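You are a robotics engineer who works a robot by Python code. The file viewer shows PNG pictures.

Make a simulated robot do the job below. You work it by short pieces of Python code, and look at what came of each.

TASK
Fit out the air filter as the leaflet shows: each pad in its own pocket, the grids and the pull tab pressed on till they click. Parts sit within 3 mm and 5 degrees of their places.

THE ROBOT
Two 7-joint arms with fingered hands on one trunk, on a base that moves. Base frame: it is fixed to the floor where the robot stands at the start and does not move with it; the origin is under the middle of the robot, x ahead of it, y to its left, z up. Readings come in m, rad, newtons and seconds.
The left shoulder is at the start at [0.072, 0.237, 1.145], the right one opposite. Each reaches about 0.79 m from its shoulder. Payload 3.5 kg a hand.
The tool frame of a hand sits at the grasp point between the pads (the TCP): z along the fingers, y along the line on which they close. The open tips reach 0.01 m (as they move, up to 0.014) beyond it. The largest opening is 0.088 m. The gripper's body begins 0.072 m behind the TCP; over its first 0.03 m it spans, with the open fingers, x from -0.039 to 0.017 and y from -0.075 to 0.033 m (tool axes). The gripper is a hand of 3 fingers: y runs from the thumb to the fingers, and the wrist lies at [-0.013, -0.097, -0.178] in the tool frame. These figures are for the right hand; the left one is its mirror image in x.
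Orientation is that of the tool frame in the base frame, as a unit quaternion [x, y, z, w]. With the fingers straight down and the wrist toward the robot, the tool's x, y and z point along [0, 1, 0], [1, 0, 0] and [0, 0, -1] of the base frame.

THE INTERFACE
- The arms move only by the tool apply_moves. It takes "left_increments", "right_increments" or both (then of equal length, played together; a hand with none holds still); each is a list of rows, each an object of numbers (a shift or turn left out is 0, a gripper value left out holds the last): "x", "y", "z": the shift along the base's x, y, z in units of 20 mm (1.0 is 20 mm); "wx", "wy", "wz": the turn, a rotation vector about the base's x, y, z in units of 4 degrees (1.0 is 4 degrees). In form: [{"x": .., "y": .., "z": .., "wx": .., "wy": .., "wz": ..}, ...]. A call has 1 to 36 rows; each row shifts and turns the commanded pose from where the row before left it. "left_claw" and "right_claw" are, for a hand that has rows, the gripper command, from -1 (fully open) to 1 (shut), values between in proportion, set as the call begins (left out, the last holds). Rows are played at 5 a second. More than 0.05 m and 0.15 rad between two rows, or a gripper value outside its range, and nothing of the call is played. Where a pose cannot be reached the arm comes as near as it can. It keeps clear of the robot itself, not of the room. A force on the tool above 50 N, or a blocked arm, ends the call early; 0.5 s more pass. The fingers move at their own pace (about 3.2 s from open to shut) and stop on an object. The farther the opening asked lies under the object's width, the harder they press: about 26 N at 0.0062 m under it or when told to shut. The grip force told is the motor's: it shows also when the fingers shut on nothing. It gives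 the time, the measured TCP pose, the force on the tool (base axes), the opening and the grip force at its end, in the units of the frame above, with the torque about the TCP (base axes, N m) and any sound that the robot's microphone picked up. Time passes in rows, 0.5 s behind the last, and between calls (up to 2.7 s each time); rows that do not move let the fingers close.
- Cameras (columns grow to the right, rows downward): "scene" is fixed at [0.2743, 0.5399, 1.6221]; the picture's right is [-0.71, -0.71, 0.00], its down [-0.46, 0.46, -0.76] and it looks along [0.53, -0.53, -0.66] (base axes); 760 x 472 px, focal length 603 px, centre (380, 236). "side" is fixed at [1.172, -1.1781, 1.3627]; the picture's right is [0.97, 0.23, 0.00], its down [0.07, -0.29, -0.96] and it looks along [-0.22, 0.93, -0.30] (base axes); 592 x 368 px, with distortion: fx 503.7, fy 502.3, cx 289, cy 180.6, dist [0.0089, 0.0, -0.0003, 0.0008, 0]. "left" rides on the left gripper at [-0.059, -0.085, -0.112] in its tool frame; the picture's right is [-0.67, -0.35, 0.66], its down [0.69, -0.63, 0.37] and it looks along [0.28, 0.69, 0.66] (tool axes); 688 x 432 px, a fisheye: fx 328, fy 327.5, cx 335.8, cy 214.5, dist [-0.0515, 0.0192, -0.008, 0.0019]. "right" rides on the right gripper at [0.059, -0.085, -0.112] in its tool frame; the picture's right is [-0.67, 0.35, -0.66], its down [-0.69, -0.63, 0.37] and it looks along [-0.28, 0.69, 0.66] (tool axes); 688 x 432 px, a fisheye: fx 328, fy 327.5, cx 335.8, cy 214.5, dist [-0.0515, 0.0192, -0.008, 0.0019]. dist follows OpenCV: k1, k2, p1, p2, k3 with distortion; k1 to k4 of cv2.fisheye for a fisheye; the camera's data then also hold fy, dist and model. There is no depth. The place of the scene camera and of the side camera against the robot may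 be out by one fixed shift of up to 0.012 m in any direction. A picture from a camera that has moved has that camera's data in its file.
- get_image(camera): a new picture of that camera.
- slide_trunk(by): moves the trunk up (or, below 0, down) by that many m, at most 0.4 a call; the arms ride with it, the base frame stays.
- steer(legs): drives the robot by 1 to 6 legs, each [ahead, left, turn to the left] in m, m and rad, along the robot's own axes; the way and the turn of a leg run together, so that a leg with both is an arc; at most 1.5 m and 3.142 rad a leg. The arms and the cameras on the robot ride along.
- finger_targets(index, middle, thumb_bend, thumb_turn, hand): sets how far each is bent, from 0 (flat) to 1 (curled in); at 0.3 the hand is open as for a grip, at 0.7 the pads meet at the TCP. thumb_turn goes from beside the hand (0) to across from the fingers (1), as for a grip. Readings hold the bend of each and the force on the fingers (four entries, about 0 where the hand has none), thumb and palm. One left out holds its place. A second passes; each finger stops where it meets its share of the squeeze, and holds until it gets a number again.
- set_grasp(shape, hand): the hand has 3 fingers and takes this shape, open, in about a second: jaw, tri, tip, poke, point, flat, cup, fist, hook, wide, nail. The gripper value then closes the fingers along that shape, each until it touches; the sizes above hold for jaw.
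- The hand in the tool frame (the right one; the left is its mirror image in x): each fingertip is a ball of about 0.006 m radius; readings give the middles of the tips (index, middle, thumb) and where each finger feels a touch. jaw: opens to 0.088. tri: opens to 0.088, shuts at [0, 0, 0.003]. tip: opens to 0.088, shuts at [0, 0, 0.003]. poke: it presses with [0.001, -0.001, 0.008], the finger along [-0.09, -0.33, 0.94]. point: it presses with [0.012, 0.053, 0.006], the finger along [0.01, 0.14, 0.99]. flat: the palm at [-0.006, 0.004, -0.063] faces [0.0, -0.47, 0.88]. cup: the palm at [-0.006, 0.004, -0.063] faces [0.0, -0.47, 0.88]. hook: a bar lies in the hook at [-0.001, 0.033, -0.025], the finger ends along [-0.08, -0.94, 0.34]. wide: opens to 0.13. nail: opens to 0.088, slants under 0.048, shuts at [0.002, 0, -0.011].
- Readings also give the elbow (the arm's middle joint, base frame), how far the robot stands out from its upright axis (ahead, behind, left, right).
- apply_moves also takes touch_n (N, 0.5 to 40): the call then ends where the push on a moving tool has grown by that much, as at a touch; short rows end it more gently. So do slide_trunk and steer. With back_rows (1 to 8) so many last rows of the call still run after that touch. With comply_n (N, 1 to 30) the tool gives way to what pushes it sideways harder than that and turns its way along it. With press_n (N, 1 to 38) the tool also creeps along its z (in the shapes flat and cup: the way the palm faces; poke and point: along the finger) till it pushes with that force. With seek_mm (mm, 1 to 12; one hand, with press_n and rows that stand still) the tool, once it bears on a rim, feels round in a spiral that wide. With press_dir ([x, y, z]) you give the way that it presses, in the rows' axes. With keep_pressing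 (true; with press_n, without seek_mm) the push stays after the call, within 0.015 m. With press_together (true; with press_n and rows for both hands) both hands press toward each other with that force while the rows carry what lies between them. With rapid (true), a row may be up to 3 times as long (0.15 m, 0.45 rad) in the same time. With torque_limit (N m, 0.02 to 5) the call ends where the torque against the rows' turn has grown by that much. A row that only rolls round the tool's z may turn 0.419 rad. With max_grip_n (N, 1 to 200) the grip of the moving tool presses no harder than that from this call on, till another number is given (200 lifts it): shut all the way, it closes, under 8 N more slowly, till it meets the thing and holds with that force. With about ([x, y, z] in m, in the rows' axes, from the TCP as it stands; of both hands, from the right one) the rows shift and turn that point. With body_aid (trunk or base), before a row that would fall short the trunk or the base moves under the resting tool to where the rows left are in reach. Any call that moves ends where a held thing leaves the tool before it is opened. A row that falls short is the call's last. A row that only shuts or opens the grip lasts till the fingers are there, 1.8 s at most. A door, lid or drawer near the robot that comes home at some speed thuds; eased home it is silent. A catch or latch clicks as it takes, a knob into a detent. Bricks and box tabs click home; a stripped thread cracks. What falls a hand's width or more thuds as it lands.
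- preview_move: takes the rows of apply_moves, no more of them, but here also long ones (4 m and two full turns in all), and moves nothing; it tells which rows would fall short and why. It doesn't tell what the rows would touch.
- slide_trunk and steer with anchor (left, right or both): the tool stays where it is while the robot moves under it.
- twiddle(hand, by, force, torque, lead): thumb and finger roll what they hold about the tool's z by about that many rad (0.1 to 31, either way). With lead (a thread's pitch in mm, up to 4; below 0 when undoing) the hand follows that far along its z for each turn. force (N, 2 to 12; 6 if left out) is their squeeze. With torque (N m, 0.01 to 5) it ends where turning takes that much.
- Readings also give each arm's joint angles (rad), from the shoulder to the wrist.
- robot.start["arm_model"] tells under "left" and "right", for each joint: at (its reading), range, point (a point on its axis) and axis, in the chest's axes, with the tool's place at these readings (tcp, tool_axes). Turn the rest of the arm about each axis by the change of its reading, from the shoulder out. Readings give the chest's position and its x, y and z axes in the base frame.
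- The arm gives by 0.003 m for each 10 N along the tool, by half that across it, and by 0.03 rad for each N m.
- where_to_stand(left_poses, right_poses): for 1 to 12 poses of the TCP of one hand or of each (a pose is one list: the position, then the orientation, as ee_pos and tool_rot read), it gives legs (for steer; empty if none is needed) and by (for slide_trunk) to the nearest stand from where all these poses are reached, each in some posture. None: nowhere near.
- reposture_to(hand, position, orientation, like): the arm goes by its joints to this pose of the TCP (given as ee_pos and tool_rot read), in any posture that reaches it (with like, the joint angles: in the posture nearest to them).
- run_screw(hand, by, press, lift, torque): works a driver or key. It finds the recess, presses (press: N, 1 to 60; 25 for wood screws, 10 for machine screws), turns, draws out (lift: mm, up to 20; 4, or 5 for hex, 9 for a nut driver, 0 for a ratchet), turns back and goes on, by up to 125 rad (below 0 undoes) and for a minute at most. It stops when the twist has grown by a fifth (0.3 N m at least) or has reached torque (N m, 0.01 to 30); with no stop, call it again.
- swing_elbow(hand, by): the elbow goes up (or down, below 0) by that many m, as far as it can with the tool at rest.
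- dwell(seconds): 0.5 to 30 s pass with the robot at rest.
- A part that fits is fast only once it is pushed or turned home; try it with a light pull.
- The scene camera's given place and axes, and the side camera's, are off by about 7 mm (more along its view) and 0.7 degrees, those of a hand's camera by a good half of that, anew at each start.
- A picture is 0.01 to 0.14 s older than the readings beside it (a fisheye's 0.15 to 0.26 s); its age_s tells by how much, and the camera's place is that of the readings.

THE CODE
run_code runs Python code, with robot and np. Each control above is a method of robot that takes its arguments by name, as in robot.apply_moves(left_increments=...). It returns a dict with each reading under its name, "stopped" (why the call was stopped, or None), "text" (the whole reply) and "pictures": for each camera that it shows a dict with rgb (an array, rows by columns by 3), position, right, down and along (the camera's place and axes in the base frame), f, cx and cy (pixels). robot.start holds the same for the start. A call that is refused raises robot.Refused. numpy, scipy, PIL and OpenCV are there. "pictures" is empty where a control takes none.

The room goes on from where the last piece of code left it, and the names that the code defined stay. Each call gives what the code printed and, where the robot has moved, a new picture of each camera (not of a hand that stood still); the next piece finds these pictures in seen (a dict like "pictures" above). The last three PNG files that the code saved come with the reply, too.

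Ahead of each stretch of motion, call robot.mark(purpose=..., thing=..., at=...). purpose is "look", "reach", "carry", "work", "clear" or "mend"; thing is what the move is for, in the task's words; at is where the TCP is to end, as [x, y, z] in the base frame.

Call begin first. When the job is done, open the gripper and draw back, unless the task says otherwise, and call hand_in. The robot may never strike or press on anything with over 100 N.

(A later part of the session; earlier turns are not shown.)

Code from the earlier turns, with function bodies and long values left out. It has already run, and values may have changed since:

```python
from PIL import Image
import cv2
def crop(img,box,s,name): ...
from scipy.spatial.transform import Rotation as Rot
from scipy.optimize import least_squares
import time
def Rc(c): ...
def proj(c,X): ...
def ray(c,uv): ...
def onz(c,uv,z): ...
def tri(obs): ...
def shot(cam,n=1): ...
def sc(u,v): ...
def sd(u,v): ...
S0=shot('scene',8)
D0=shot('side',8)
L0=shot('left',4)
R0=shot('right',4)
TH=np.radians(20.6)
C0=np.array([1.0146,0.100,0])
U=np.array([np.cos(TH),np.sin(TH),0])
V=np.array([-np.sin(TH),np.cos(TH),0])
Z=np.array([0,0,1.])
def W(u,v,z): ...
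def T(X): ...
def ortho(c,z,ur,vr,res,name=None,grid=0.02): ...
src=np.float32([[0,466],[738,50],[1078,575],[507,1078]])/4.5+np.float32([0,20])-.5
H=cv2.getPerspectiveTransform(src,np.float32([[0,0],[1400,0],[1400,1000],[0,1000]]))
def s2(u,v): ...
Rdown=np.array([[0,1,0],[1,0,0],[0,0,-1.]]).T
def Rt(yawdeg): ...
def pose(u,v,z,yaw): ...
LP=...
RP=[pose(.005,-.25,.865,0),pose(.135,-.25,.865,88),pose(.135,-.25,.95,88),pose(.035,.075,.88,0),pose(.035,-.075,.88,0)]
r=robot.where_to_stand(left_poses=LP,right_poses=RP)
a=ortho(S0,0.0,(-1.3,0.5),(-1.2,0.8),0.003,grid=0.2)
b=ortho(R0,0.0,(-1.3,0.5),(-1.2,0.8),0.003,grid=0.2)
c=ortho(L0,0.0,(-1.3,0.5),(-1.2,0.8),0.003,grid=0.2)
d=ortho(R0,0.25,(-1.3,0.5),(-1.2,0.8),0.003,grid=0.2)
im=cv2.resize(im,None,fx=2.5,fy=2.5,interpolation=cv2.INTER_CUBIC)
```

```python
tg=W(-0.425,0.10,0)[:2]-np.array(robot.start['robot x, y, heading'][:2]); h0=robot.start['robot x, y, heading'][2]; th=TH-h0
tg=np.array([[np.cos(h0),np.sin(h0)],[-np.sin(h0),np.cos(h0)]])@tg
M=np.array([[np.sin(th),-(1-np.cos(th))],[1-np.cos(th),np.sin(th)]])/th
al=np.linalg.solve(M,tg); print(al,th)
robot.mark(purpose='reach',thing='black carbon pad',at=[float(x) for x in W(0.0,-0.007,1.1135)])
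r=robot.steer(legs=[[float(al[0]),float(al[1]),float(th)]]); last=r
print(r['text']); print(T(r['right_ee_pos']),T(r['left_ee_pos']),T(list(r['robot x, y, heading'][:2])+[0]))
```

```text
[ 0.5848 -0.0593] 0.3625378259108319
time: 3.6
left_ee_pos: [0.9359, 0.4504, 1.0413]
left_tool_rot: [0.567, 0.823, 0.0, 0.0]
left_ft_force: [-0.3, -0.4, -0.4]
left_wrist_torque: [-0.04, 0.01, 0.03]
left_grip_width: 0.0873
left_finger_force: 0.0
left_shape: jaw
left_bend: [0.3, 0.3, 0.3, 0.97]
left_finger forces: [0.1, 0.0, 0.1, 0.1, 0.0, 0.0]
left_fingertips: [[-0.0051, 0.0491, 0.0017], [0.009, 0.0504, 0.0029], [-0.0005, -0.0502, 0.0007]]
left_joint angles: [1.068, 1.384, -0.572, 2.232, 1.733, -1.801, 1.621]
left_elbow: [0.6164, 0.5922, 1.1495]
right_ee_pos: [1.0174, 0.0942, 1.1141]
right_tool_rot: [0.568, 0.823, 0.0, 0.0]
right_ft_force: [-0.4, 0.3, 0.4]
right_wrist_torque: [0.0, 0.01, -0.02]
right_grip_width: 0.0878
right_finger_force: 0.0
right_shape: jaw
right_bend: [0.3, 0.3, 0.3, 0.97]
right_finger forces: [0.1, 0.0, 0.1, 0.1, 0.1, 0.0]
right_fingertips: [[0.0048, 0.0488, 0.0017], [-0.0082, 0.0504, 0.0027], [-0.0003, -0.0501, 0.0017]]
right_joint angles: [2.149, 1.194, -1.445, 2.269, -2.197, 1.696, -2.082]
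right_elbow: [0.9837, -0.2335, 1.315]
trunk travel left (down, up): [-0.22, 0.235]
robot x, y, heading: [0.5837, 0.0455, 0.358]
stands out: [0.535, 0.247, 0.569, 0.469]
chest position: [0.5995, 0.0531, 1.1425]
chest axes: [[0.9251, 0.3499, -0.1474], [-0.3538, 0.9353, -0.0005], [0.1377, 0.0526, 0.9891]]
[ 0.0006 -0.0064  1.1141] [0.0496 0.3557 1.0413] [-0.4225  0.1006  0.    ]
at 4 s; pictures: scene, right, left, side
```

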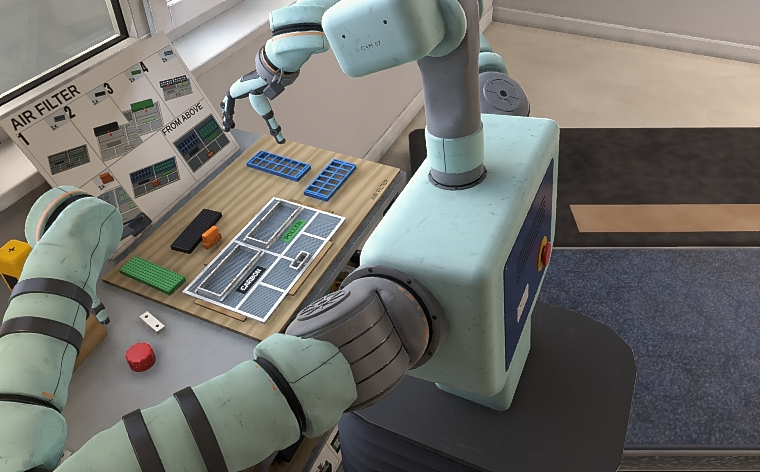

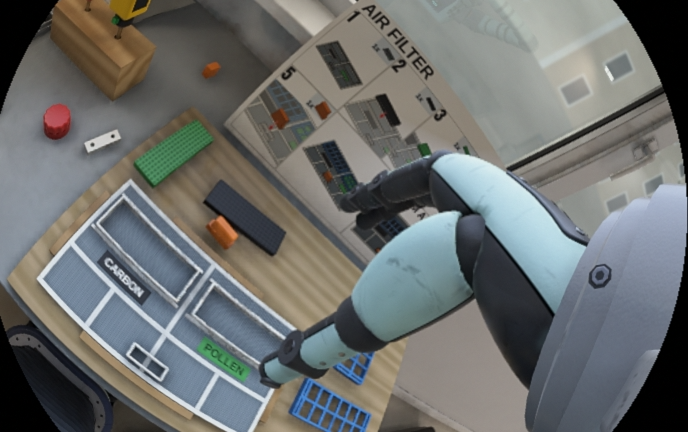

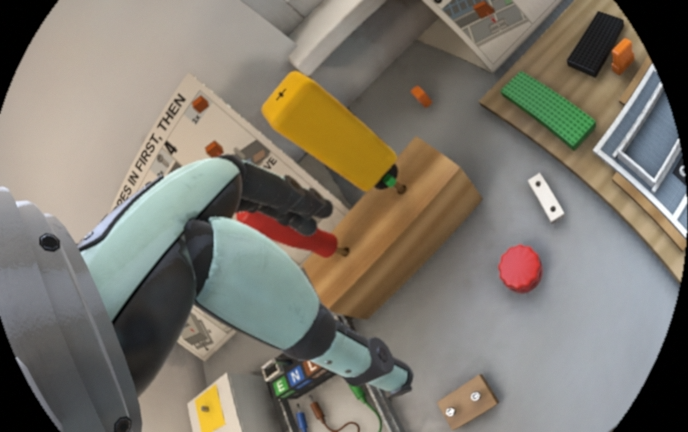

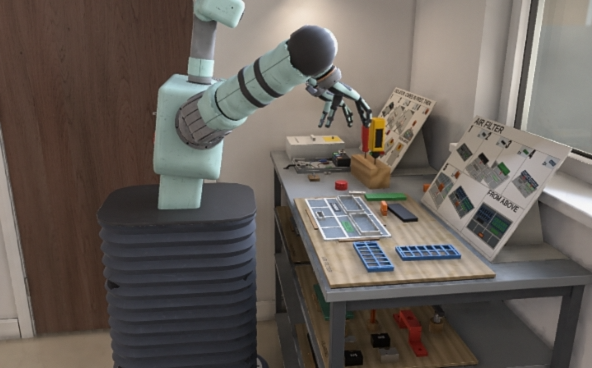

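```python
VIEWS={}
def toolpose(r,h='right'): return np.array(r[h+'_ee_pos'],float),Rot.from_quat(r[h+'_tool_rot']).as_matrix()
def keep(name,cam,r,n=4):
    c=shot(cam,n); c['cam']=cam; c['r']={k:v for k,v in r.items() if k not in('pictures','text')}; VIEWS[name]=c; return c
for nm,c,cam in (('S0',S0,'scene'),('D0',D0,'side'),('L0',L0,'left'),('R0',R0,'right')):
    c['cam']=cam; c['r']={k:v for k,v in robot.start.items() if k not in('pictures','text')}; VIEWS[nm]=c
R1=keep('R1','right',last); L1=keep('L1','left',last); S1=keep('S1','scene',last); D1=keep('D1','side',last)
for c in (R0,R1):
    p,R=toolpose(c['r']); print(c['r']['right_ee_pos'],c['r']['right_tool_rot'],c['position'],R.T@(c['position']-p)); print(Rc(c)@R)
crop(R1['rgb'],(20,100,400,432),3.6,'a.png')
ortho(R1,0.868,(-0.14,0.28),(-0.4,0.22),0.0005,'b.png')
crop(L1['rgb'],(460,0,688,260),4.5,'c.png')
```

```text
[0.4242, -0.1072, 1.1135] [0.707, 0.707, -0.001, -0.001] [ 0.3391 -0.0508  1.2247] [ 0.0564 -0.0854 -0.111 ]
[[-0.669   0.3487 -0.6564]
 [-0.6863 -0.6287  0.3656]
 [-0.2852  0.6951  0.6599]]
[1.0174, 0.0942, 1.1141] [0.568, 0.823, 0.0, 0.0] [0.9172 0.1192 1.2274] [ 0.0589 -0.0848 -0.1133]
[[-0.6699  0.3487 -0.6554]
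 [-0.6855 -0.6296  0.3657]
 [-0.2851  0.6943  0.6608]]
at 4 s; pictures: a.png, b.png, c.png
```

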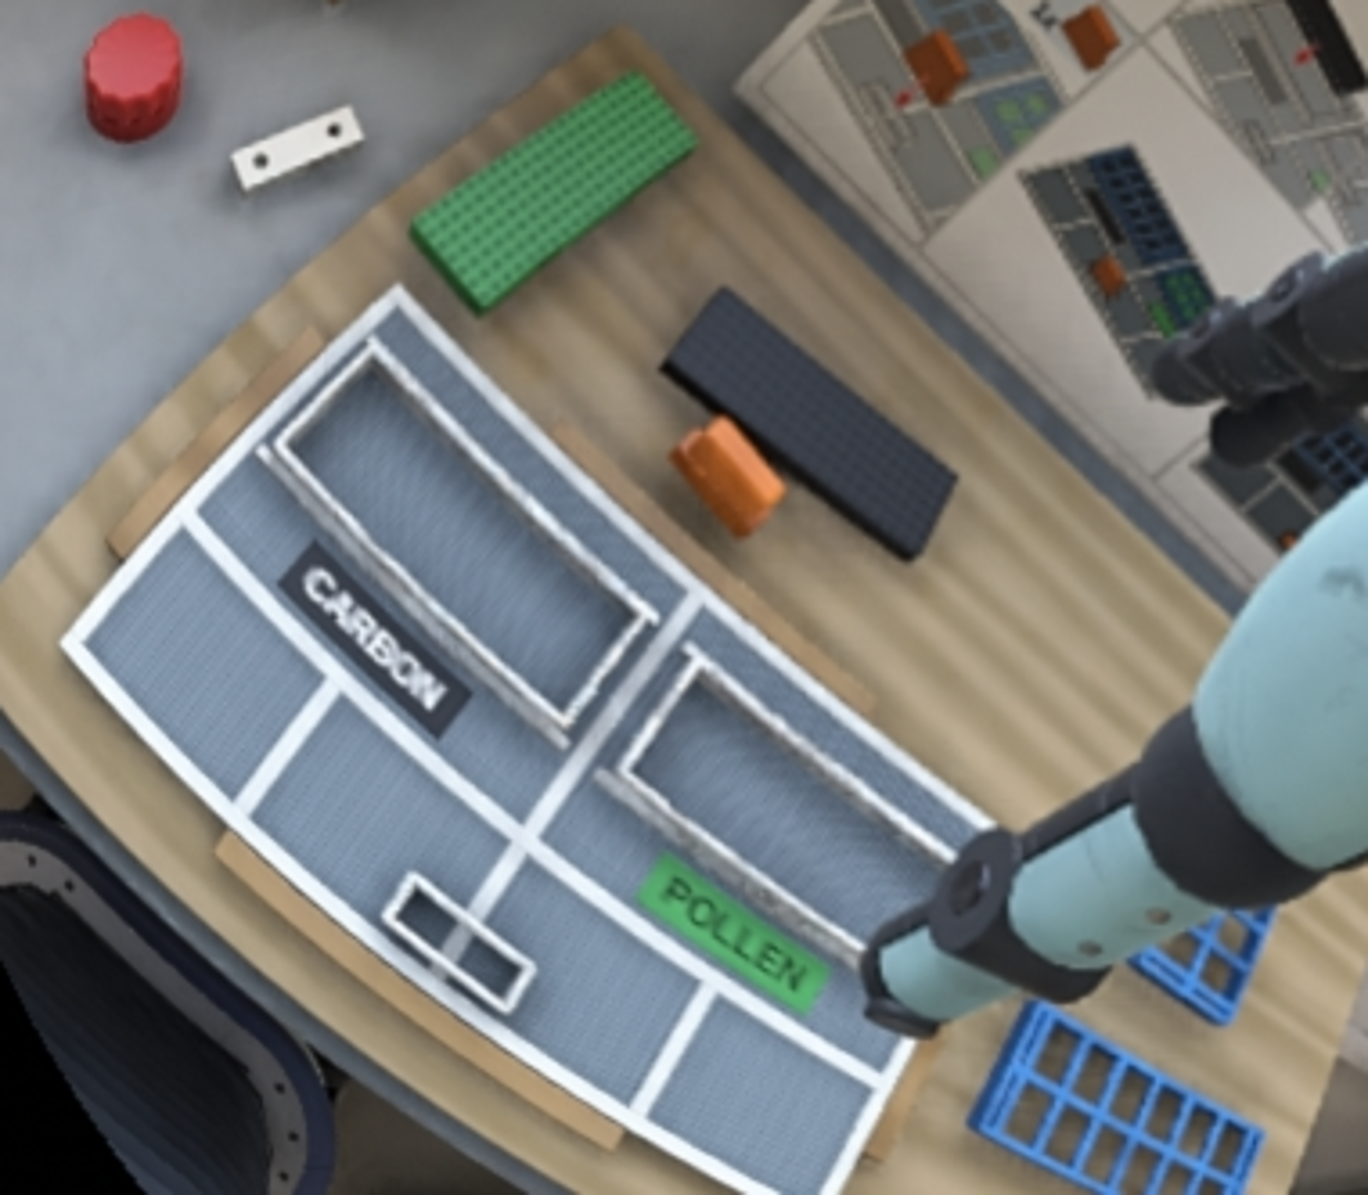

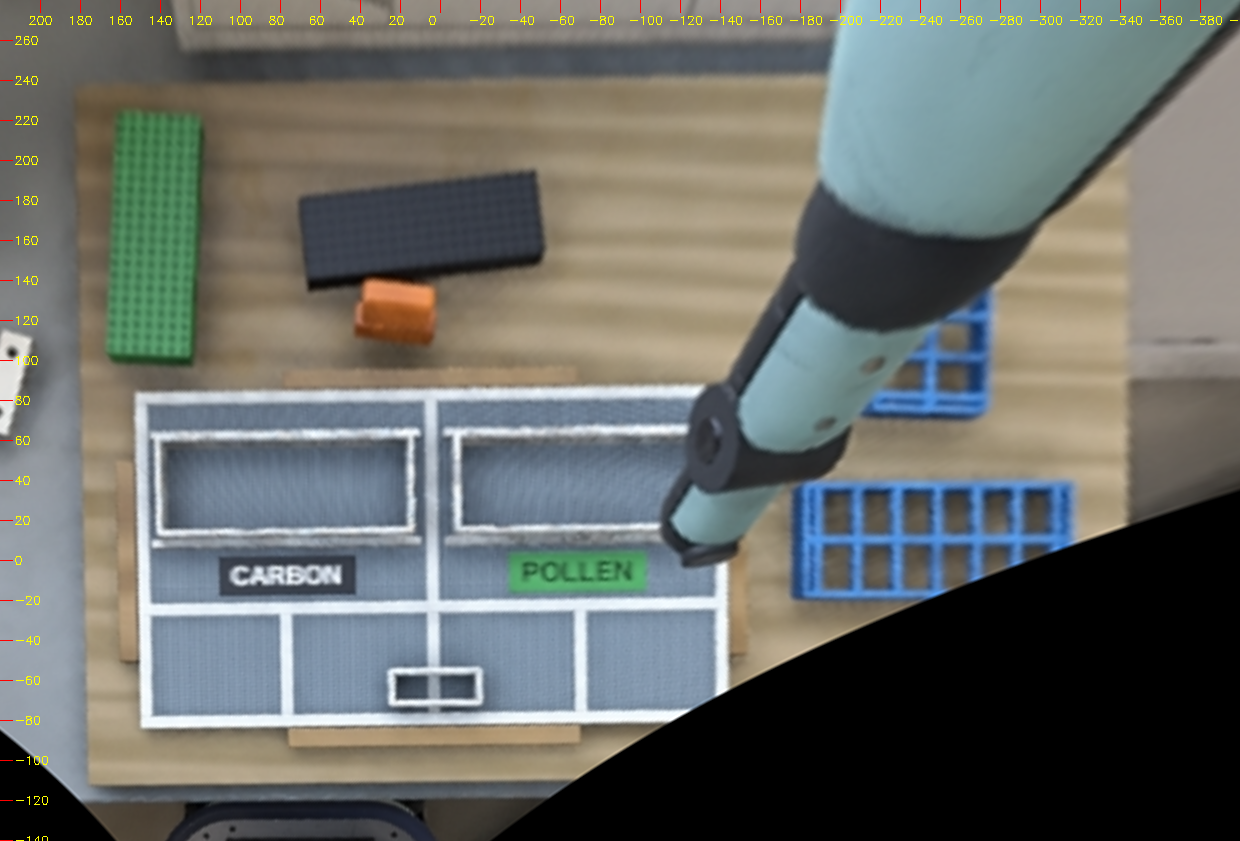

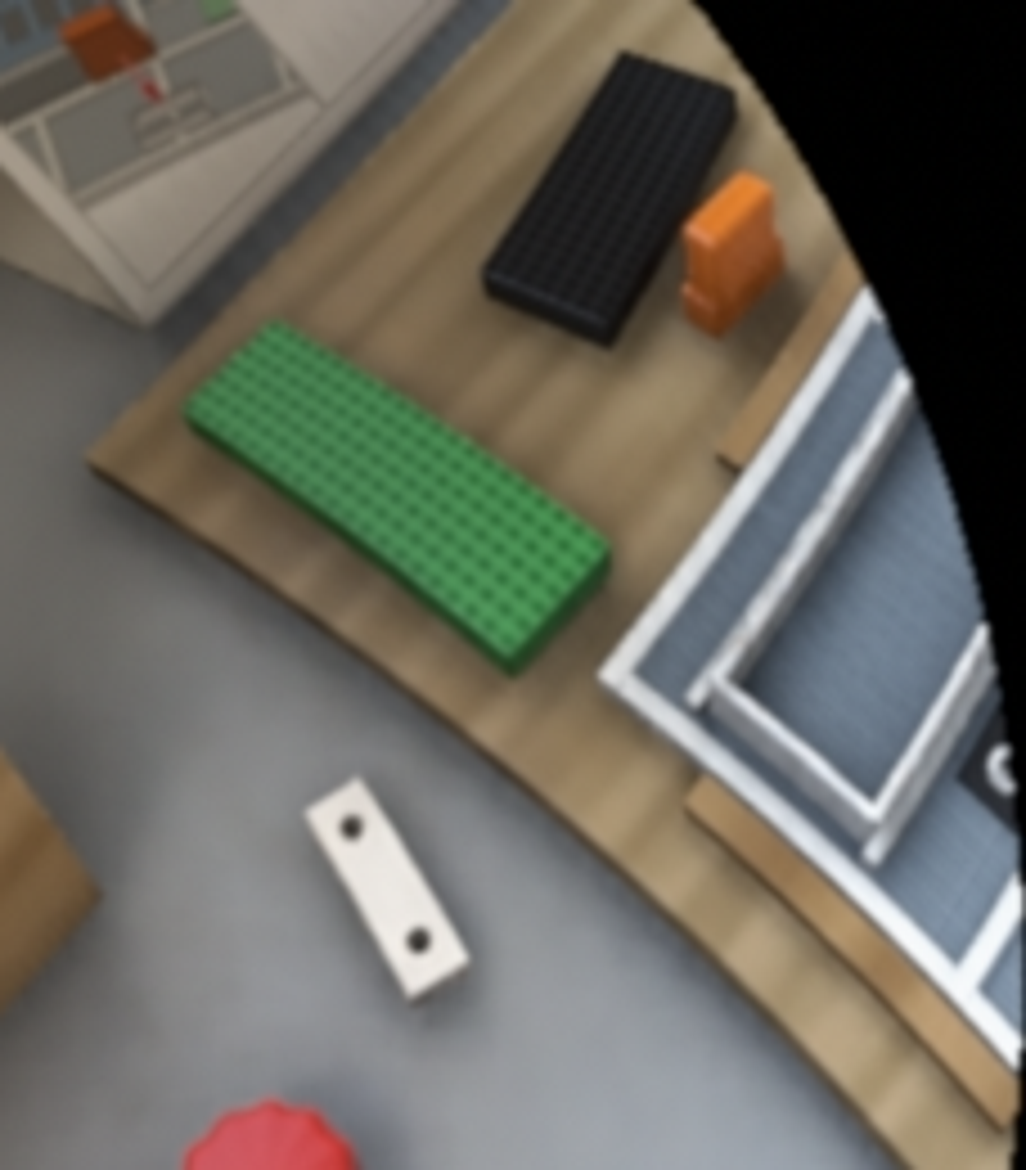

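```python
import os; print(os.cpu_count())
for c in (L0,L1):
    p,R=toolpose(c['r'],'left'); print(c['r']['left_ee_pos'],c['position'],R.T@(c['position']-p))
# model in mm, frame coordinates (u ahead, v left, z above board)
G=dict(hf=4.,Lu=85.,Lv=150.,bw=6.,ru=-22.5,rw=6.,rv=75.,pu=37.,pv=75.,pa=25.,pb=64.,pt=2.5,hp=14.,su=-64.,sa=9.,sb=23.,st=2.5,hs=12.,
       da=21.,db=60.,dh=8.,ga=28.,gb=67.,gh=10.,
       black_u=165.,black_v=8.,black_y=6.,green_u=160.,green_v=143.,green_y=87.,g1_u=9.,g1_v=-250.,g1_y=0.,g2_u=138.,g2_v=-250.,g2_y=88.,
       tab_u=114.,tab_v=24.,tab_y=-5.,ta=5.,tb=17.,th=32.,fa=6.,fb=20.,fh=10.,
       F_u=0.,F_v=3.,F_z=858.,F_y=0.)
for cam in ('right','left','scene','side'):
    for i in range(6): G[f'm_{cam}{i}']=0.
RUV=np.array([U,V,Z]).T
def rz(d):
    a=np.radians(d); return np.array([[np.cos(a),-np.sin(a),0],[np.sin(a),np.cos(a),0],[0,0,1]])
def rv_(w): return cv2.Rodrigues(np.radians(np.array(w,float)))[0]
def F2B(g=None):
    g=g or G; return RUV@rz(g['F_y']), W(g['F_u']/1e3,g['F_v']/1e3,g['F_z']/1e3)
def toF(X,g=None):
    R,t=F2B(g); return (np.array(X)-t)@R*1e3
def toB(X,g=None):
    R,t=F2B(g); return np.array(X,float)@R.T/1e3+t
def camF(name,g=None):
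    g=g or G; c=VIEWS[name]; cam=c['cam']
    m=np.array([g[f'm_{cam}{i}'] for i in range(6)]); e=np.array([g.get(f'e_{name}_{i}',0.) for i in range(6)])
    if '_R' not in c: c['_R']=Rc(c)
    R0_=c['_R']; Rb,t=F2B(g)
    pos=toF(np.array(c['position'])+R0_.T@m[:3]/1e3,g)+e[:3]
    R=rv_(m[3:])@R0_@Rb@rv_(e[3:]).T
    d={k:c[k] for k in ('f','fy','cx','cy','dist','model','rgb') if k in c}
    d.update(position=pos,right=R[0],down=R[1],along=R[2]); return d
def body(n,g):
    if n=='frame': return np.eye(3),np.zeros(3)
    return rz(g[n+'_y'])@rv_([g.get(n+'_rx',0),g.get(n+'_ry',0),0]),np.array([g[n+'_u'],g[n+'_v'],g.get(n+'_z',0.)])
def bp(n,p,g):
    R,t=body(n,g); return np.array(p,float)@R.T+t
def cpx(x0,y0,s): return lambda a,b:(x0+a/s-.5,y0+b/s-.5)
r1=cpx(20,100,3.6); l1=cpx(460,0,4.5)
fr=lambda a,b:(lambda g:np.array([a*g['Lu'],b*g['Lv'],g['hf']]))
pd=lambda n,a,b:(lambda g:bp(n,[a*g['da'],b*g['db'],g['dh']],g))
gr=lambda n,a,b:(lambda g:bp(n,[a*g['ga'],b*g['gb'],g['gh']],g))
PTS=[('S0',fr(-1,1),sc(738,866)),('S0',fr(-1,-1),sc(1106,396)),('S0',fr(1,-1),sc(783,300)),('S0',fr(1,1),sc(371,729)),
('D0',fr(-1,1),sd(112,445)),('D0',fr(-1,-1),sd(198,629)),('D0',fr(1,-1),sd(500,610)),('D0',fr(1,1),sd(360,434)),
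('R1',fr(1,1),r1(398,284)),('R1',fr(-1,1),r1(61,643)),('L1',fr(1,1),l1(598,676)),
('R1',lambda g:np.array([g['ru'],0,g['hf']]),r1(521,839)),('S0',lambda g:np.array([g['ru'],0,g['hf']]),sc(815,566)),
('R1',lambda g:np.array([g['ru'],-g['Lv']+3,g['hf']]),r1(887,1084)),
('R1',pd('green',1,-1),r1(636,71)),('R1',pd('green',-1,-1),r1(696,137)),('R1',pd('green',-1,1),r1(478,305)),('R1',pd('green',1,1),r1(412,227)),
('L1',pd('green',1,-1),l1(183,405)),('L1',pd('green',-1,-1),l1(275,318)),('L1',pd('green',-1,1),l1(612,545)),('L1',pd('green',1,1),l1(512,660)),
('S0',pd('green',1,-1),sc(86,628)),('S0',pd('green',-1,-1),sc(163,566)),('S0',pd('green',-1,1),sc(386,663)),('S0',pd('green',1,1),sc(312,725)),
('R1',pd('black',1,1),r1(725,286)),('R1',pd('black',1,-1),r1(958,477)),('R1',pd('black',-1,-1),r1(917,555)),('R1',pd('black',-1,1),r1(664,359)),
('L1',pd('black',1,1),l1(483,270)),('L1',pd('black',1,-1),l1(623,52)),('L1',pd('black',-1,-1),l1(737,95)),('L1',pd('black',-1,1),l1(608,330)),
('S0',pd('black',1,1),sc(318,520)),('S0',pd('black',1,-1),sc(467,354)),('S0',pd('black',-1,-1),sc(548,371)),('S0',pd('black',-1,1),sc(402,540)),
('S0',gr('g1',1,-1),sc(1053,131)),('S0',gr('g1',-1,-1),sc(1153,155)),('S0',gr('g1',-1,1),sc(1022,305)),('S0',gr('g1',1,1),sc(918,277)),
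('D0',gr('g1',1,-1),sd(512,749)),('D0',gr('g1',-1,-1),sd(397,757)),('D0',gr('g1',-1,1),sd(329,640)),('D0',gr('g1',1,1),sd(437,635)),
('R1',gr('g1',1,-1),r1(1266,1128)),('R1',gr('g1',-1,1),r1(975,1128)),
('S0',gr('g2',-1,-1),sc(728,92)),('S0',gr('g2',-1,1),sc(950,157)),('S0',gr('g2',1,1),sc(890,215)),('S0',gr('g2',1,-1),sc(660,147)),
('D0',gr('g2',-1,-1),sd(815,693)),('D0',gr('g2',-1,1),sd(553,706)),('D0',gr('g2',1,1),sd(518,657)),('D0',gr('g2',1,-1),sd(775,648))]
def prior(k):
    if k.startswith('m_'):
        i=int(k[-1]); hand=k[2:-1] in('left','right'); return (3 if hand else 9) if i<3 else (.3 if hand else .6)
    if k.startswith('e_'): return 1.0 if int(k[-1])<3 else .08
    return None
def solve(keys,fun,loss='linear',quiet=False):
    for k in keys: G.setdefault(k,0.)
    x0=np.array([G[k] for k in keys]); pr=[prior(k) for k in keys]
    w=np.array([1/p if p else 1/30 for p in pr]); mu=np.array([0 if p else x for p,x in zip(pr,x0)])
    def f(x):
        g=dict(G); g.update(zip(keys,x)); r=fun(g)
        if loss!='linear': r=np.sign(r)*np.sqrt(2*np.log1p(r*r/2))
        return np.concatenate([r*(WT if loss!='linear' else 1),(x-mu)*w])
    s=least_squares(f,x0,method='lm',max_nfev=8*(len(keys)+1),xtol=1e-5,ftol=1e-5); G.update(zip(keys,map(float,s.x)))
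    sd_=np.sqrt(np.diag(np.linalg.inv(s.jac.T@s.jac)))
    if not quiet: print(', '.join(f'{k}={G[k]:.2f}±{e:.2f}' for k,e in zip(keys,sd_)))
    return s
MK=[k for k in G if k.startswith('m_')]
EK=lambda *ns:[f'e_{n}_{i}' for n in ns for i in range(6)]
BK=lambda *ns:[f'{n}_{a}' for n in ns for a in 'uvy']
def fpts(g):
    cs={n:camF(n,g) for n in {p[0] for p in PTS}}
    return np.concatenate([proj(cs[n],f(g))[0]-np.array(uv) for n,f,uv in PTS])/.5
s=solve(['Lu','Lv','ru','da','db','dh','ga','gb','gh','F_u','F_v','F_z','F_y']+BK('black','green','g1','g2')+MK+EK('R1','L1'),fpts)
print(np.round(fpts(G)*.5,1))
```

```text
2
[0.4724, 0.2538, 1.0405] [0.3864 0.195  1.152 ] [-0.0586 -0.0862 -0.1115]
[0.9359, 0.4504, 1.0413] [0.8767 0.3642 1.1534] [-0.0595 -0.086  -0.1121]
Lu=84.20±0.55, Lv=149.01±0.94, ru=-24.93±0.63, da=20.12±0.21, db=59.36±0.43, dh=9.29±0.95, ga=28.21±0.34, gb=66.90±0.48, gh=8.74±0.85, F_u=-2.76±2.50, F_v=3.02±2.45, F_z=856.81±3.21, F_y=0.26±0.21, black_u=162.81±1.21, black_v=4.40±0.63, black_y=5.76±0.26, green_u=159.49±1.17, green_v=137.74±0.95, green_y=86.74±0.24, g1_u=5.31±0.81, g1_v=-251.43±1.57, g1_y=-0.31±0.31, g2_u=135.11±1.12, g2_v=-251.39±1.64, g2_y=87.63±0.48, m_right0=-0.22±2.36, m_right1=1.17±2.33, m_right2=0.37±2.25, m_right3=0.70±0.21, m_right4=0.40±0.23, m_right5=-0.16±0.18, m_left0=-1.78±2.39, m_left1=-0.42±2.37, m_left2=0.92±2.38, m_left3=0.17±0.24, m_left4=-0.39±0.23, m_left5=0.49±0.21, m_scene0=7.80±4.54, m_scene1=-3.78±4.36, m_scene2=0.45±5.43, m_scene3=0.28±0.18, m_scene4=0.58±0.22, m_scene5=-0.05±0.19, m_side0=-2.74±5.56, m_side1=0.94±5.30, m_side2=2.20±7.81, m_side3=0.16±0.19, m_side4=0.23±0.22, m_side5=-0.36±0.24, e_R1_0=-0.06±0.98, e_R1_1=-0.08±0.98, e_R1_2=-0.09±0.98, e_R1_3=0.01±0.08, e_R1_4=0.05±0.08, e_R1_5=-0.03±0.08, e_L1_0=0.17±0.98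, e_L1_1=0.13±0.98, e_L1_2=0.08±0.98, e_L1_3=-0.04±0.08, e_L1_4=0.02±0.08, e_L1_5=0.02±0.08
[ 0.4 -0.3  0.4 -0.2  0.1  0.2  0.1 -0.2  0.1  0.2  0.3 -0.2  0.5 -0.   0.  -0.1 -0.3  0.  -0.3 -0.4 -0.1  0.1  0.9 -0.   0.1  0.3 -0.8  0.1 -0.7
 -0.2  0.1  1.1  0.9  0.6 -0.3 -1.1  0.1  0.5  0.2  0.4 -0.1  0.6  0.  -0.8  0.3 -0.2 -0.4  0.1 -0.6 -0.5  0.1  0.3 -1.1 -0.3 -0.1  0.   0.3  0.5
  0.4 -0.1 -0.2  0.8  0.4 -0.1  0.1 -0.9 -0.2 -0.6  0.   0.2  0.3 -0.2 -0.1 -0.1 -0.1  0.3 -0.2 -0.4  0.1  0.2  0.1  0.5 -0.5 -0.1  0.3  0.1 -0.
 -0.1 -0.2 -0.  -1.  -0.2 -0.2  0.4  0.8 -0.3 -0.2 -0.3  0.3  0.  -0.3  0.5  0.1 -0.   0.4  0.3 -0.1  0.   0.4  0.2 -0.6 -0.2]
at 4 s; pictures: none, as the robot has not moved
```

```python
from scipy.ndimage import map_coordinates, gaussian_filter1d
def rect(cu,cv,a,b,z,sg,m=2.5):
    # edges (p0,p1,inward) of a rectangle; sg=+1: material inside
    return [((cu+a,cv-b+m,z),(cu+a,cv+b-m,z),(-sg,0,0)),((cu-a,cv-b+m,z),(cu-a,cv+b-m,z),(sg,0,0)),((cu-a+m,cv+b,z),(cu+a-m,cv+b,z),(0,-sg,0)),((cu-a+m,cv-b,z),(cu+a-m,cv-b,z),(0,sg,0))]
def boxedges(a,b,z0,z1,m=2.):
    E=[]
    for s in (1,-1):
        for z,sz in ((z1,1),(z0,-1)):
            E.append(((s*a,-b+m,z),(s*a,b-m,z),(-s,0,-sz),(s,0,0),(0,0,sz))); E.append(((-a+m,s*b,z),(a-m,s*b,z),(0,-s,-sz),(0,s,0),(0,0,sz)))
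        for t in (1,-1): E.append(((s*a,t*b,z0+m),(s*a,t*b,z1-m),(-s,-t,0),(s,0,0),(0,t,0)))
    return E
def edges(n,g):
    if n=='frame':
        hf=g['hf']; E=rect(0,0,g['Lu'],g['Lv'],hf,1); iu=g['Lu']-g['bw']; iv=g['Lv']-g['bw']; h=g['rw']/2
        cells=[(g['ru']+h,iu,h,iv),(-iu,g['ru']-h,h,g['rv']-h),(-iu,g['ru']-h,g['rv']+h,iv)]
        for u0,u1,v0,v1 in cells:
            for s in (1,-1): E+=rect((u0+u1)/2,s*(v0+v1)/2,(u1-u0)/2,(v1-v0)/2,hf,-1,3.5)
        return E
    if n in('pocL','pocR'):
        s=1 if n=='pocL' else -1
        return rect(g['pu'],s*g['pv'],g['pa'],g['pb'],g['hp'],1)+rect(g['pu'],s*g['pv'],g['pa']-g['pt'],g['pb']-g['pt'],g['hp'],-1)
    if n=='sock': return rect(g['su'],0,g['sa'],g['sb'],g['hs'],1)+rect(g['su'],0,g['sa']-g['st'],g['sb']-g['st'],g['hs'],-1)
    if n in('black','green'): return boxedges(g['da'],g['db'],0,g['dh'])
    if n in('g1','g2'): return boxedges(g['ga'],g['gb'],0,g['gh'])
    if n=='tab': return [e for e in boxedges(g['ta'],g['tb'],g['fh'],g['th']) if e[4]!=(0,0,-1)]+boxedges(g['fa'],g['fb'],0,g['fh'])
BODY=lambda n:'frame' if n in('frame','pocL','pocR','sock') else n
def ring(cu,cv,a,b,t,z0,z1): return [((cu+a-t,cv-b,z0),(cu+a,cv+b,z1)),((cu-a,cv-b,z0),(cu-a+t,cv+b,z1)),((cu-a,cv+b-t,z0),(cu+a,cv+b,z1)),((cu-a,cv-b,z0),(cu+a,cv-b+t,z1))]
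def boxes(g):
    B=[('frame',b) for s in(1,-1) for b in ring(g['pu'],s*g['pv'],g['pa'],g['pb'],g['pt'],0,g['hp'])]+[('frame',b) for b in ring(g['su'],0,g['sa'],g['sb'],g['st'],0,g['hs'])]
    B+=[(n,((-g['da'],-g['db'],0),(g['da'],g['db'],g['dh']))) for n in('black','green')]+[(n,((-g['ga'],-g['gb'],0),(g['ga'],g['gb'],g['gh']))) for n in('g1','g2')]
    B+=[('tab',((-g['ta'],-g['tb'],0),(g['ta'],g['tb'],g['th']))),('tab',((-g['fa'],-g['fb'],0),(g['fa'],g['fb'],g['fh'])))]
    return B
def hidden(X,pos,g,own):
    out=np.zeros(len(X),bool)
    for n,(lo,hi) in boxes(g):
        m=-.05 if (n==BODY(own) and own!='frame') else 2.
        R,t=body(n,g); o=(X-t)@R; d=(pos-t)@R-o; d[np.abs(d)<1e-9]=1e-9
        t0=(np.array(lo)-m-o)/d; t1=(np.array(hi)+m-o)/d
        a=np.minimum(t0,t1).max(1); b=np.maximum(t0,t1).min(1); out|=(b>np.maximum(a,0))
    return out
def chan(rgb,k):
    f=rgb.astype(float); r,g,b=f[...,0],f[...,1],f[...,2]
    return {'W':(r+g+b)/3,'K':-(r+g+b)/3,'G':(g-r)*1.5,'B':(b-r),'O':(r-g)*1.5}[k]
CH=dict(frame='W',pocL='W',pocR='W',sock='W',black='K',green='G',g1='B',g2='B',tab='O')
OBS={}; ALIAS={}
def gv(name,g):
    al=ALIAS.get(name)
    if not al: return g
    g=dict(g)
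    for n,a in al.items():
        for s in ('u','v','y','z','rx','ry'): g[f'{n}_{s}']=g.get(f'{a}_{s}',0.)
    return g
def detect(name,parts,rad=2.,step=3.,thr=6.):
    c=camF(name); g=gv(name,G); mask=VIEWS[name].get('mask'); H_,W_=c['rgb'].shape[:2]; O={}
    dark=cv2.dilate((cv2.GaussianBlur(c['rgb'].max(2),(0,0),2)<6).astype(np.uint8),np.ones((19,19)))
    for n in parts:
        R,t=body(BODY(n),g); rows=[]; ims={k:chan(c['rgb'],k) for k in {CH[n],'W'}}
        for i,e in enumerate(edges(n,g)):
            p0,p1=np.array(e[0])@R.T+t,np.array(e[1])@R.T+t; inw=R@np.array(e[2],float); ch=CH[n]
            if len(e)>3:
                vd=c['position']-(p0+p1)/2; vd/=np.linalg.norm(vd); f1,f2=vd@R@np.array(e[3])>0,vd@R@np.array(e[4])>0
                if not(f1 or f2): continue
                if f1 and f2:
                    if e[4]!=(0,0,1) or n=='tab' or vd@R@np.array(e[3])<.3: continue
                    inw=-R@np.array(e[3],float); ch='W'
            q=proj(c,[p0,p1]); N=int(min(np.linalg.norm(q[1]-q[0]),600)/step)+1
            s=(np.arange(N)+.5)/N; X=p0+s[:,None]*(p1-p0); q=proj(c,X)
            tg=proj(c,X+(p1-p0)*1e-3)-q; tg/=np.linalg.norm(tg,axis=1)[:,None]; nr=np.stack([-tg[:,1],tg[:,0]],1)
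            nr*=np.sign(((proj(c,X+inw*.1)-q)*nr).sum(1))[:,None]
            ok=(q[:,0]>5)&(q[:,0]<W_-6)&(q[:,1]>5)&(q[:,1]<H_-6)&~hidden(X,c['position'],g,n)&(((X-c['position'])@c['along'])>0)
            for j in np.where(ok)[0]:
                if dark[int(q[j,1]),int(q[j,0])] and np.hypot(q[j,0]-c['cx'],q[j,1]-c['cy'])>300: continue
                if mask is not None and mask[int(q[j,1]),int(q[j,0])]: continue
                ds=np.arange(-rad-2,rad+2.01,.25); pr=0
                for o in (-1,0,1):
                    pp=q[j]+o*tg[j]+ds[:,None]*nr[j]; pr=pr+map_coordinates(ims[ch],[pp[:,1],pp[:,0]],order=1,mode='nearest')/3
                d=gaussian_filter1d(pr,2.,order=1)*4; k=8+np.argmax(d[8:-8])
                if d[k]<thr or d[k]<d[k-1] or d[k]<d[k+1]: continue
                off=ds[k]+.25*.5*(d[k-1]-d[k+1])/(d[k-1]-2*d[k]+d[k+1]-1e-12)
                rows.append([i,s[j],*(q[j]+off*nr[j]),*nr[j]])
        if rows: O[n]=np.array(rows)
    OBS[name]=O; return {k:len(v) for k,v in O.items()}
def eres(name,g,parts=None):
    c=camF(name,g); g=gv(name,g); out=[]
    for n,o in OBS[name].items():
        if parts and n not in parts: continue
        E=np.array([[e[0],e[1]] for e in edges(n,g)])[o[:,0].astype(int)]
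        X=bp(BODY(n),E[:,0]+o[:,1:2]*(E[:,1]-E[:,0]),g)
        out.append(((proj(c,X)-o[:,2:4])*o[:,4:6]).sum(1)-(g.get('b_'+VIEWS[name]['cam'],0.) if BODY(n)=='frame' else 0))
    return np.concatenate(out)
WT=.35
def fedges(names): return lambda g:np.concatenate([eres(n,g) for n in names])/.3
def overlay(name,box,s,fn,parts=None,pts=True):
    c=camF(name); g=gv(name,G); im=np.array(Image.fromarray(c['rgb']).crop(box).resize((int((box[2]-box[0])*s),int((box[3]-box[1])*s)),Image.BICUBIC))
    tf=lambda q:np.int32(np.round(((q-np.array(box[:2])+.5)*s-.5)*16))
    for n in parts or OBS[name]:
        for e in edges(n,g):
            X=bp(BODY(n),np.linspace(e[0],e[1],20),g); cv2.polylines(im,[tf(proj(c,X))],False,(255,0,0) if BODY(n)=='frame' else (255,0,255),1,cv2.LINE_AA,4)
        if pts and n in OBS.get(name,{}):
            for q in tf(OBS[name][n][:,2:4]): cv2.circle(im,(int(q[0]),int(q[1])),20,(255,255,0),-1,cv2.LINE_AA,4)
    Image.fromarray(im).save(fn)
def setmask(name,*polys):
    m=np.zeros(VIEWS[name]['rgb'].shape[:2],np.uint8)
    for p in polys: cv2.fillPoly(m,[np.int32(p)],1)
    VIEWS[name]['mask']=m
setmask('R1',[(252,362),(285,325),(345,290),(355,235),(332,205),(370,165),(440,145),(688,145),(688,432),(520,432),(460,320),(385,355),(325,382),(258,395)])
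ALL=['frame','pocL','pocR','sock','black','green','g1','g2']
G.update(pu=35.,pv=74.,su=-66.,rv=74.5,pa=24.5,pb=63.5,tab_u=115.,tab_v=20.)
for n in('S0','D0','R1','L1'): print(detect(n,ALL,2.))
overlay('R1',(20,100,400,432),3.6,'a.png',ALL+['tab']); overlay('S0',(110,140,370,330),5,'b.png',ALL+['tab'])
```

```text
{'frame': 381, 'pocL': 107, 'pocR': 92, 'sock': 36, 'black': 60, 'green': 77, 'g1': 71, 'g2': 74}
{'frame': 186, 'pocL': 40, 'pocR': 50, 'sock': 15, 'black': 36, 'green': 43, 'g1': 49, 'g2': 70}
{'frame': 650, 'pocL': 187, 'pocR': 126, 'sock': 65, 'black': 95, 'green': 79, 'g1': 51, 'g2': 20}
{'frame': 137, 'pocL': 95, 'black': 63, 'green': 123}
at 4 s; pictures: a.png, b.png
```

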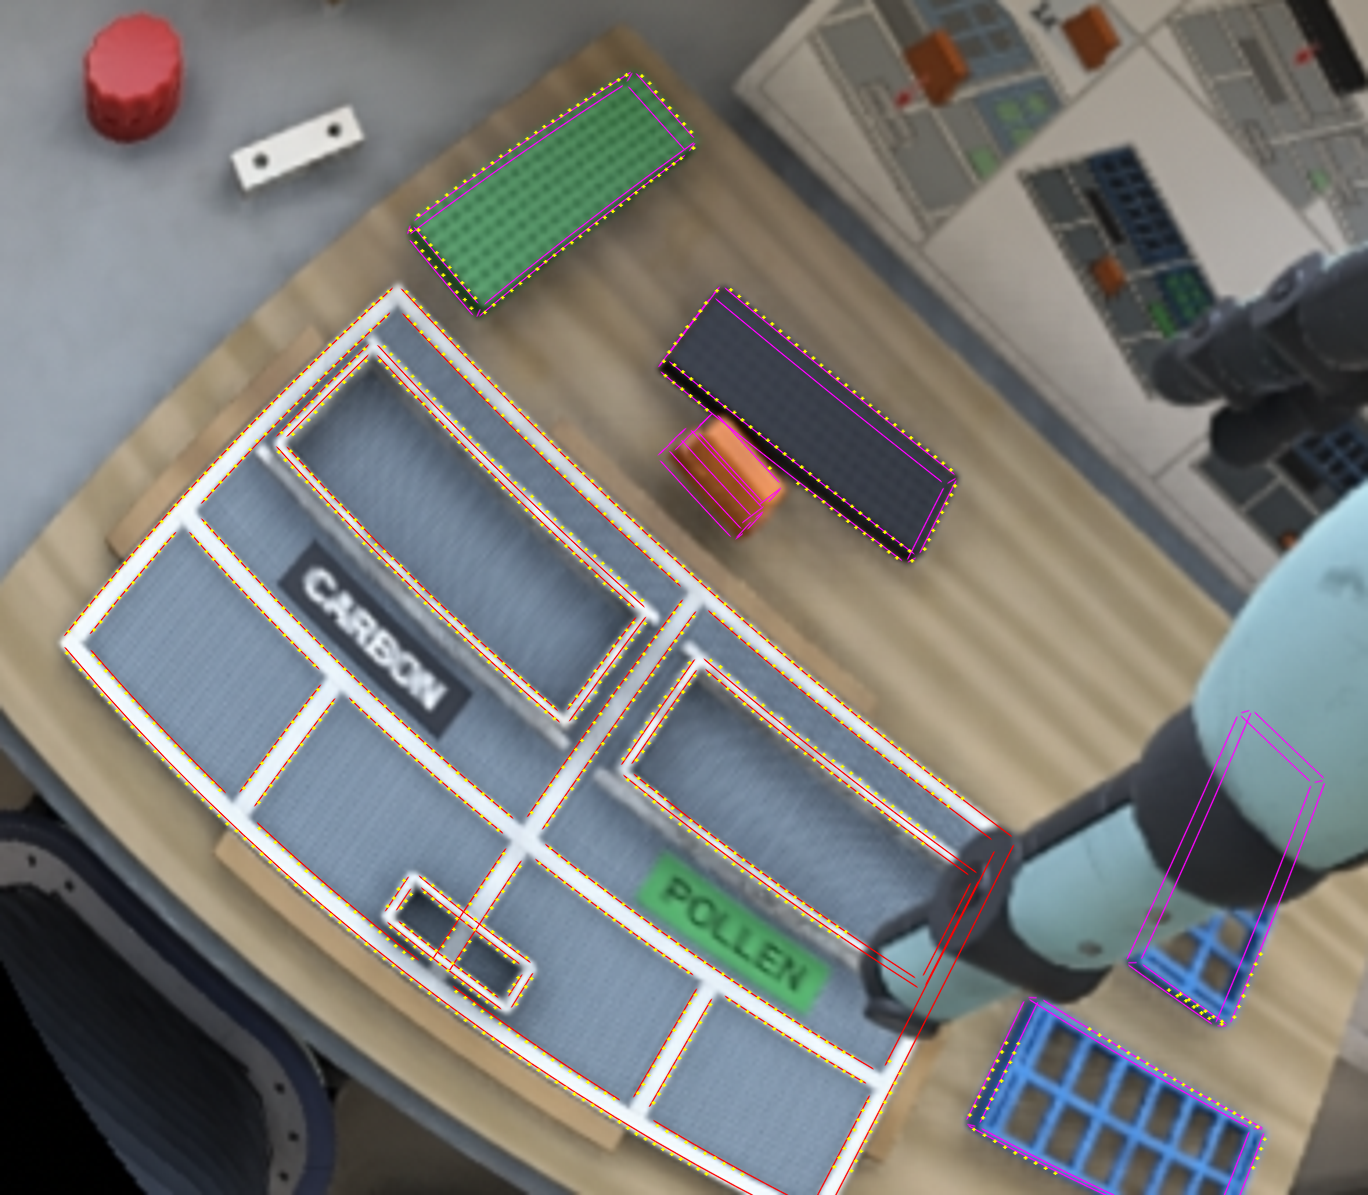

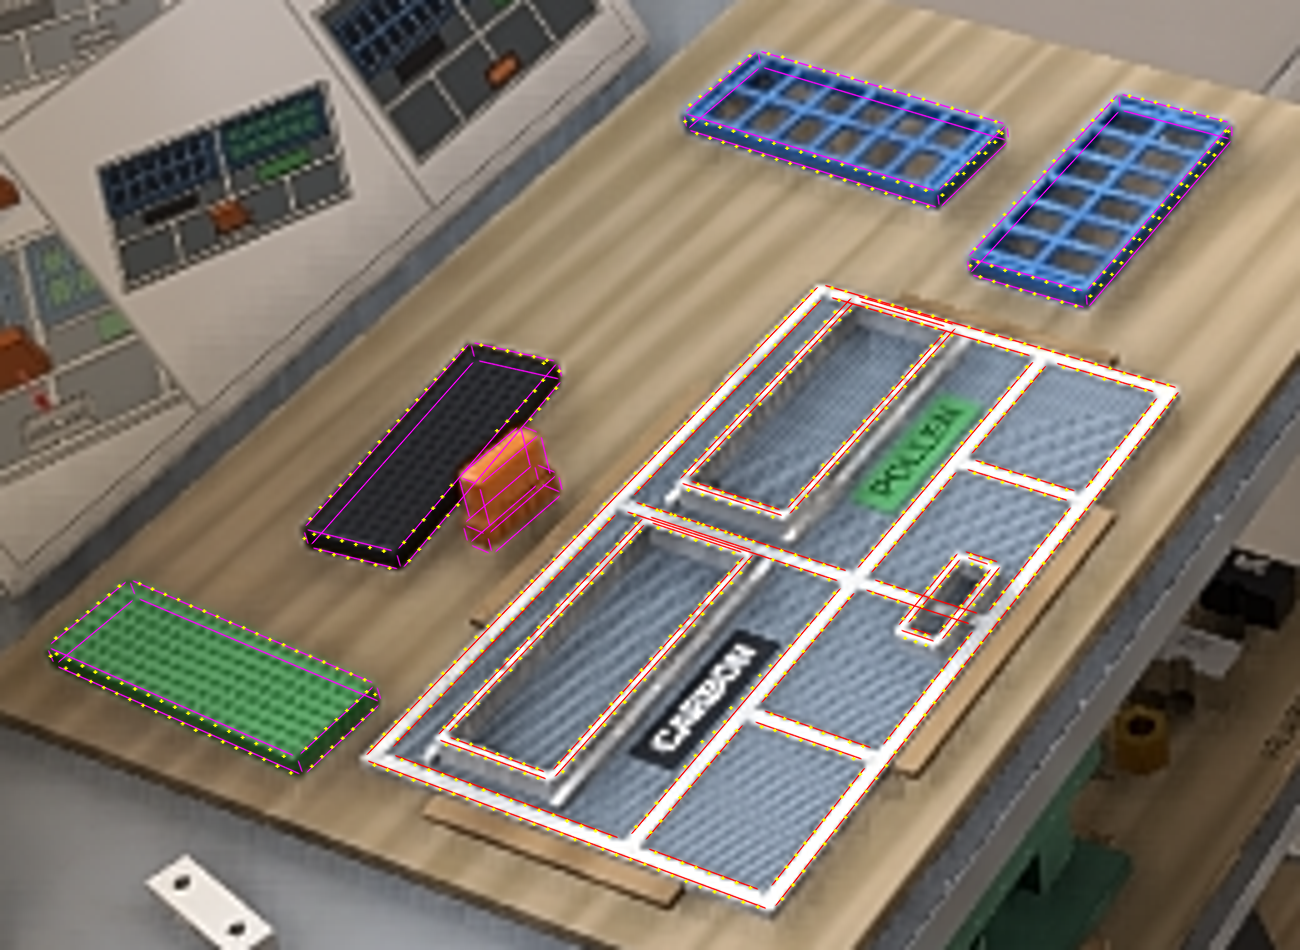

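```python
def det(name,parts,rad=1.5,**k):
    r=detect(name,parts,rad,**k)
    for n in('pocL','pocR'):
        if n in OBS[name]: o=OBS[name][n]; OBS[name][n]=o[o[:,0]!=0]
    return r
DIM=['hf','Lu','bw','ru','rw','rv','pu','pv','pa','pb','pt','hp','su','sa','sb','st','hs','da','db','dh','ga','gb','gh','ta','tb','th','fa','fb']
G['Lv']=150.
VS=['S0','D0','R1','L1']
for it in range(3):
    for n in VS: det(n,ALL+['tab'],2. if it==0 else 1.25)
    t=time.time(); s=solve(DIM+['F_u','F_v','F_z','F_y','b_scene','b_side','b_left']+BK('black','green','g1','g2','tab')+MK+EK('R1','L1'),fedges(VS),'r',quiet=it<2)
    print(time.time()-t,[round(float(np.median(np.abs(eres(n,G)))),2) for n in VS])
overlay('R1',(20,100,400,432),3.6,'a.png'); overlay('L1',(460,0,688,260),4.5,'b.png'); overlay('D0',(295,180,475,285),7,'c.png')
```

```text
2.0453946590423584 [0.09, 0.16, 0.08, 0.11]
1.3152551651000977 [0.09, 0.17, 0.08, 0.1]
hf=3.61±0.37, Lu=85.17±0.11, bw=5.86±0.10, ru=-25.10±0.12, rw=6.06±0.12, rv=74.97±0.15, pu=35.05±0.15, pv=74.13±0.12, pa=25.16±0.13, pb=64.18±0.13, pt=3.23±0.14, hp=13.30±0.38, su=-66.28±0.19, sa=9.69±0.18, sb=23.58±0.26, st=3.43±0.24, hs=10.19±0.64, da=20.82±0.10, db=60.11±0.19, dh=8.70±0.29, ga=28.97±0.21, gb=68.01±0.32, gh=8.28±0.35, ta=5.39±0.55, tb=16.58±0.56, th=30.38±0.90, fa=6.16±0.48, fb=19.71±0.41, F_u=-0.37±2.31, F_v=2.66±2.19, F_z=855.65±2.25, F_y=0.42±0.17, b_scene=0.09±0.04, b_side=0.33±0.06, b_left=0.08±0.07, black_u=164.15±0.33, black_v=4.56±0.29, black_y=5.61±0.21, green_u=161.36±0.33, green_v=138.62±0.20, green_y=86.53±0.19, g1_u=5.06±0.31, g1_v=-253.53±0.51, g1_y=-0.65±0.34, g2_u=136.66±0.58, g2_v=-252.65±0.62, g2_y=87.72±0.49, tab_u=117.60±0.46, tab_v=18.22±0.39, tab_y=-6.90±1.15, m_right0=-0.26±2.21, m_right1=0.02±2.22, m_right2=1.20±2.15, m_right3=0.58±0.16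, m_right4=0.34±0.16, m_right5=-0.03±0.15, m_left0=-1.82±2.24, m_left1=0.00±2.22, m_left2=1.53±2.20, m_left3=-0.04±0.17, m_left4=0.01±0.21, m_left5=0.42±0.17, m_scene0=11.52±3.44, m_scene1=-6.00±3.00, m_scene2=-5.84±2.58, m_scene3=0.36±0.11, m_scene4=0.75±0.16, m_scene5=0.03±0.13, m_side0=-9.91±5.04, m_side1=4.23±3.25, m_side2=-9.50±4.18, m_side3=0.09±0.10, m_side4=-0.06±0.19, m_side5=0.23±0.14, e_R1_0=0.08±0.97, e_R1_1=-0.02±0.97, e_R1_2=-0.11±0.97, e_R1_3=0.00±0.08, e_R1_4=0.04±0.08, e_R1_5=-0.02±0.08, e_L1_0=0.19±0.98, e_L1_1=0.18±0.97, e_L1_2=0.02±0.97, e_L1_3=-0.02±0.08, e_L1_4=-0.01±0.08, e_L1_5=0.02±0.08
0.79201340675354 [0.09, 0.17, 0.08, 0.11]
at 4 s; pictures: a.png, b.png, c.png
```

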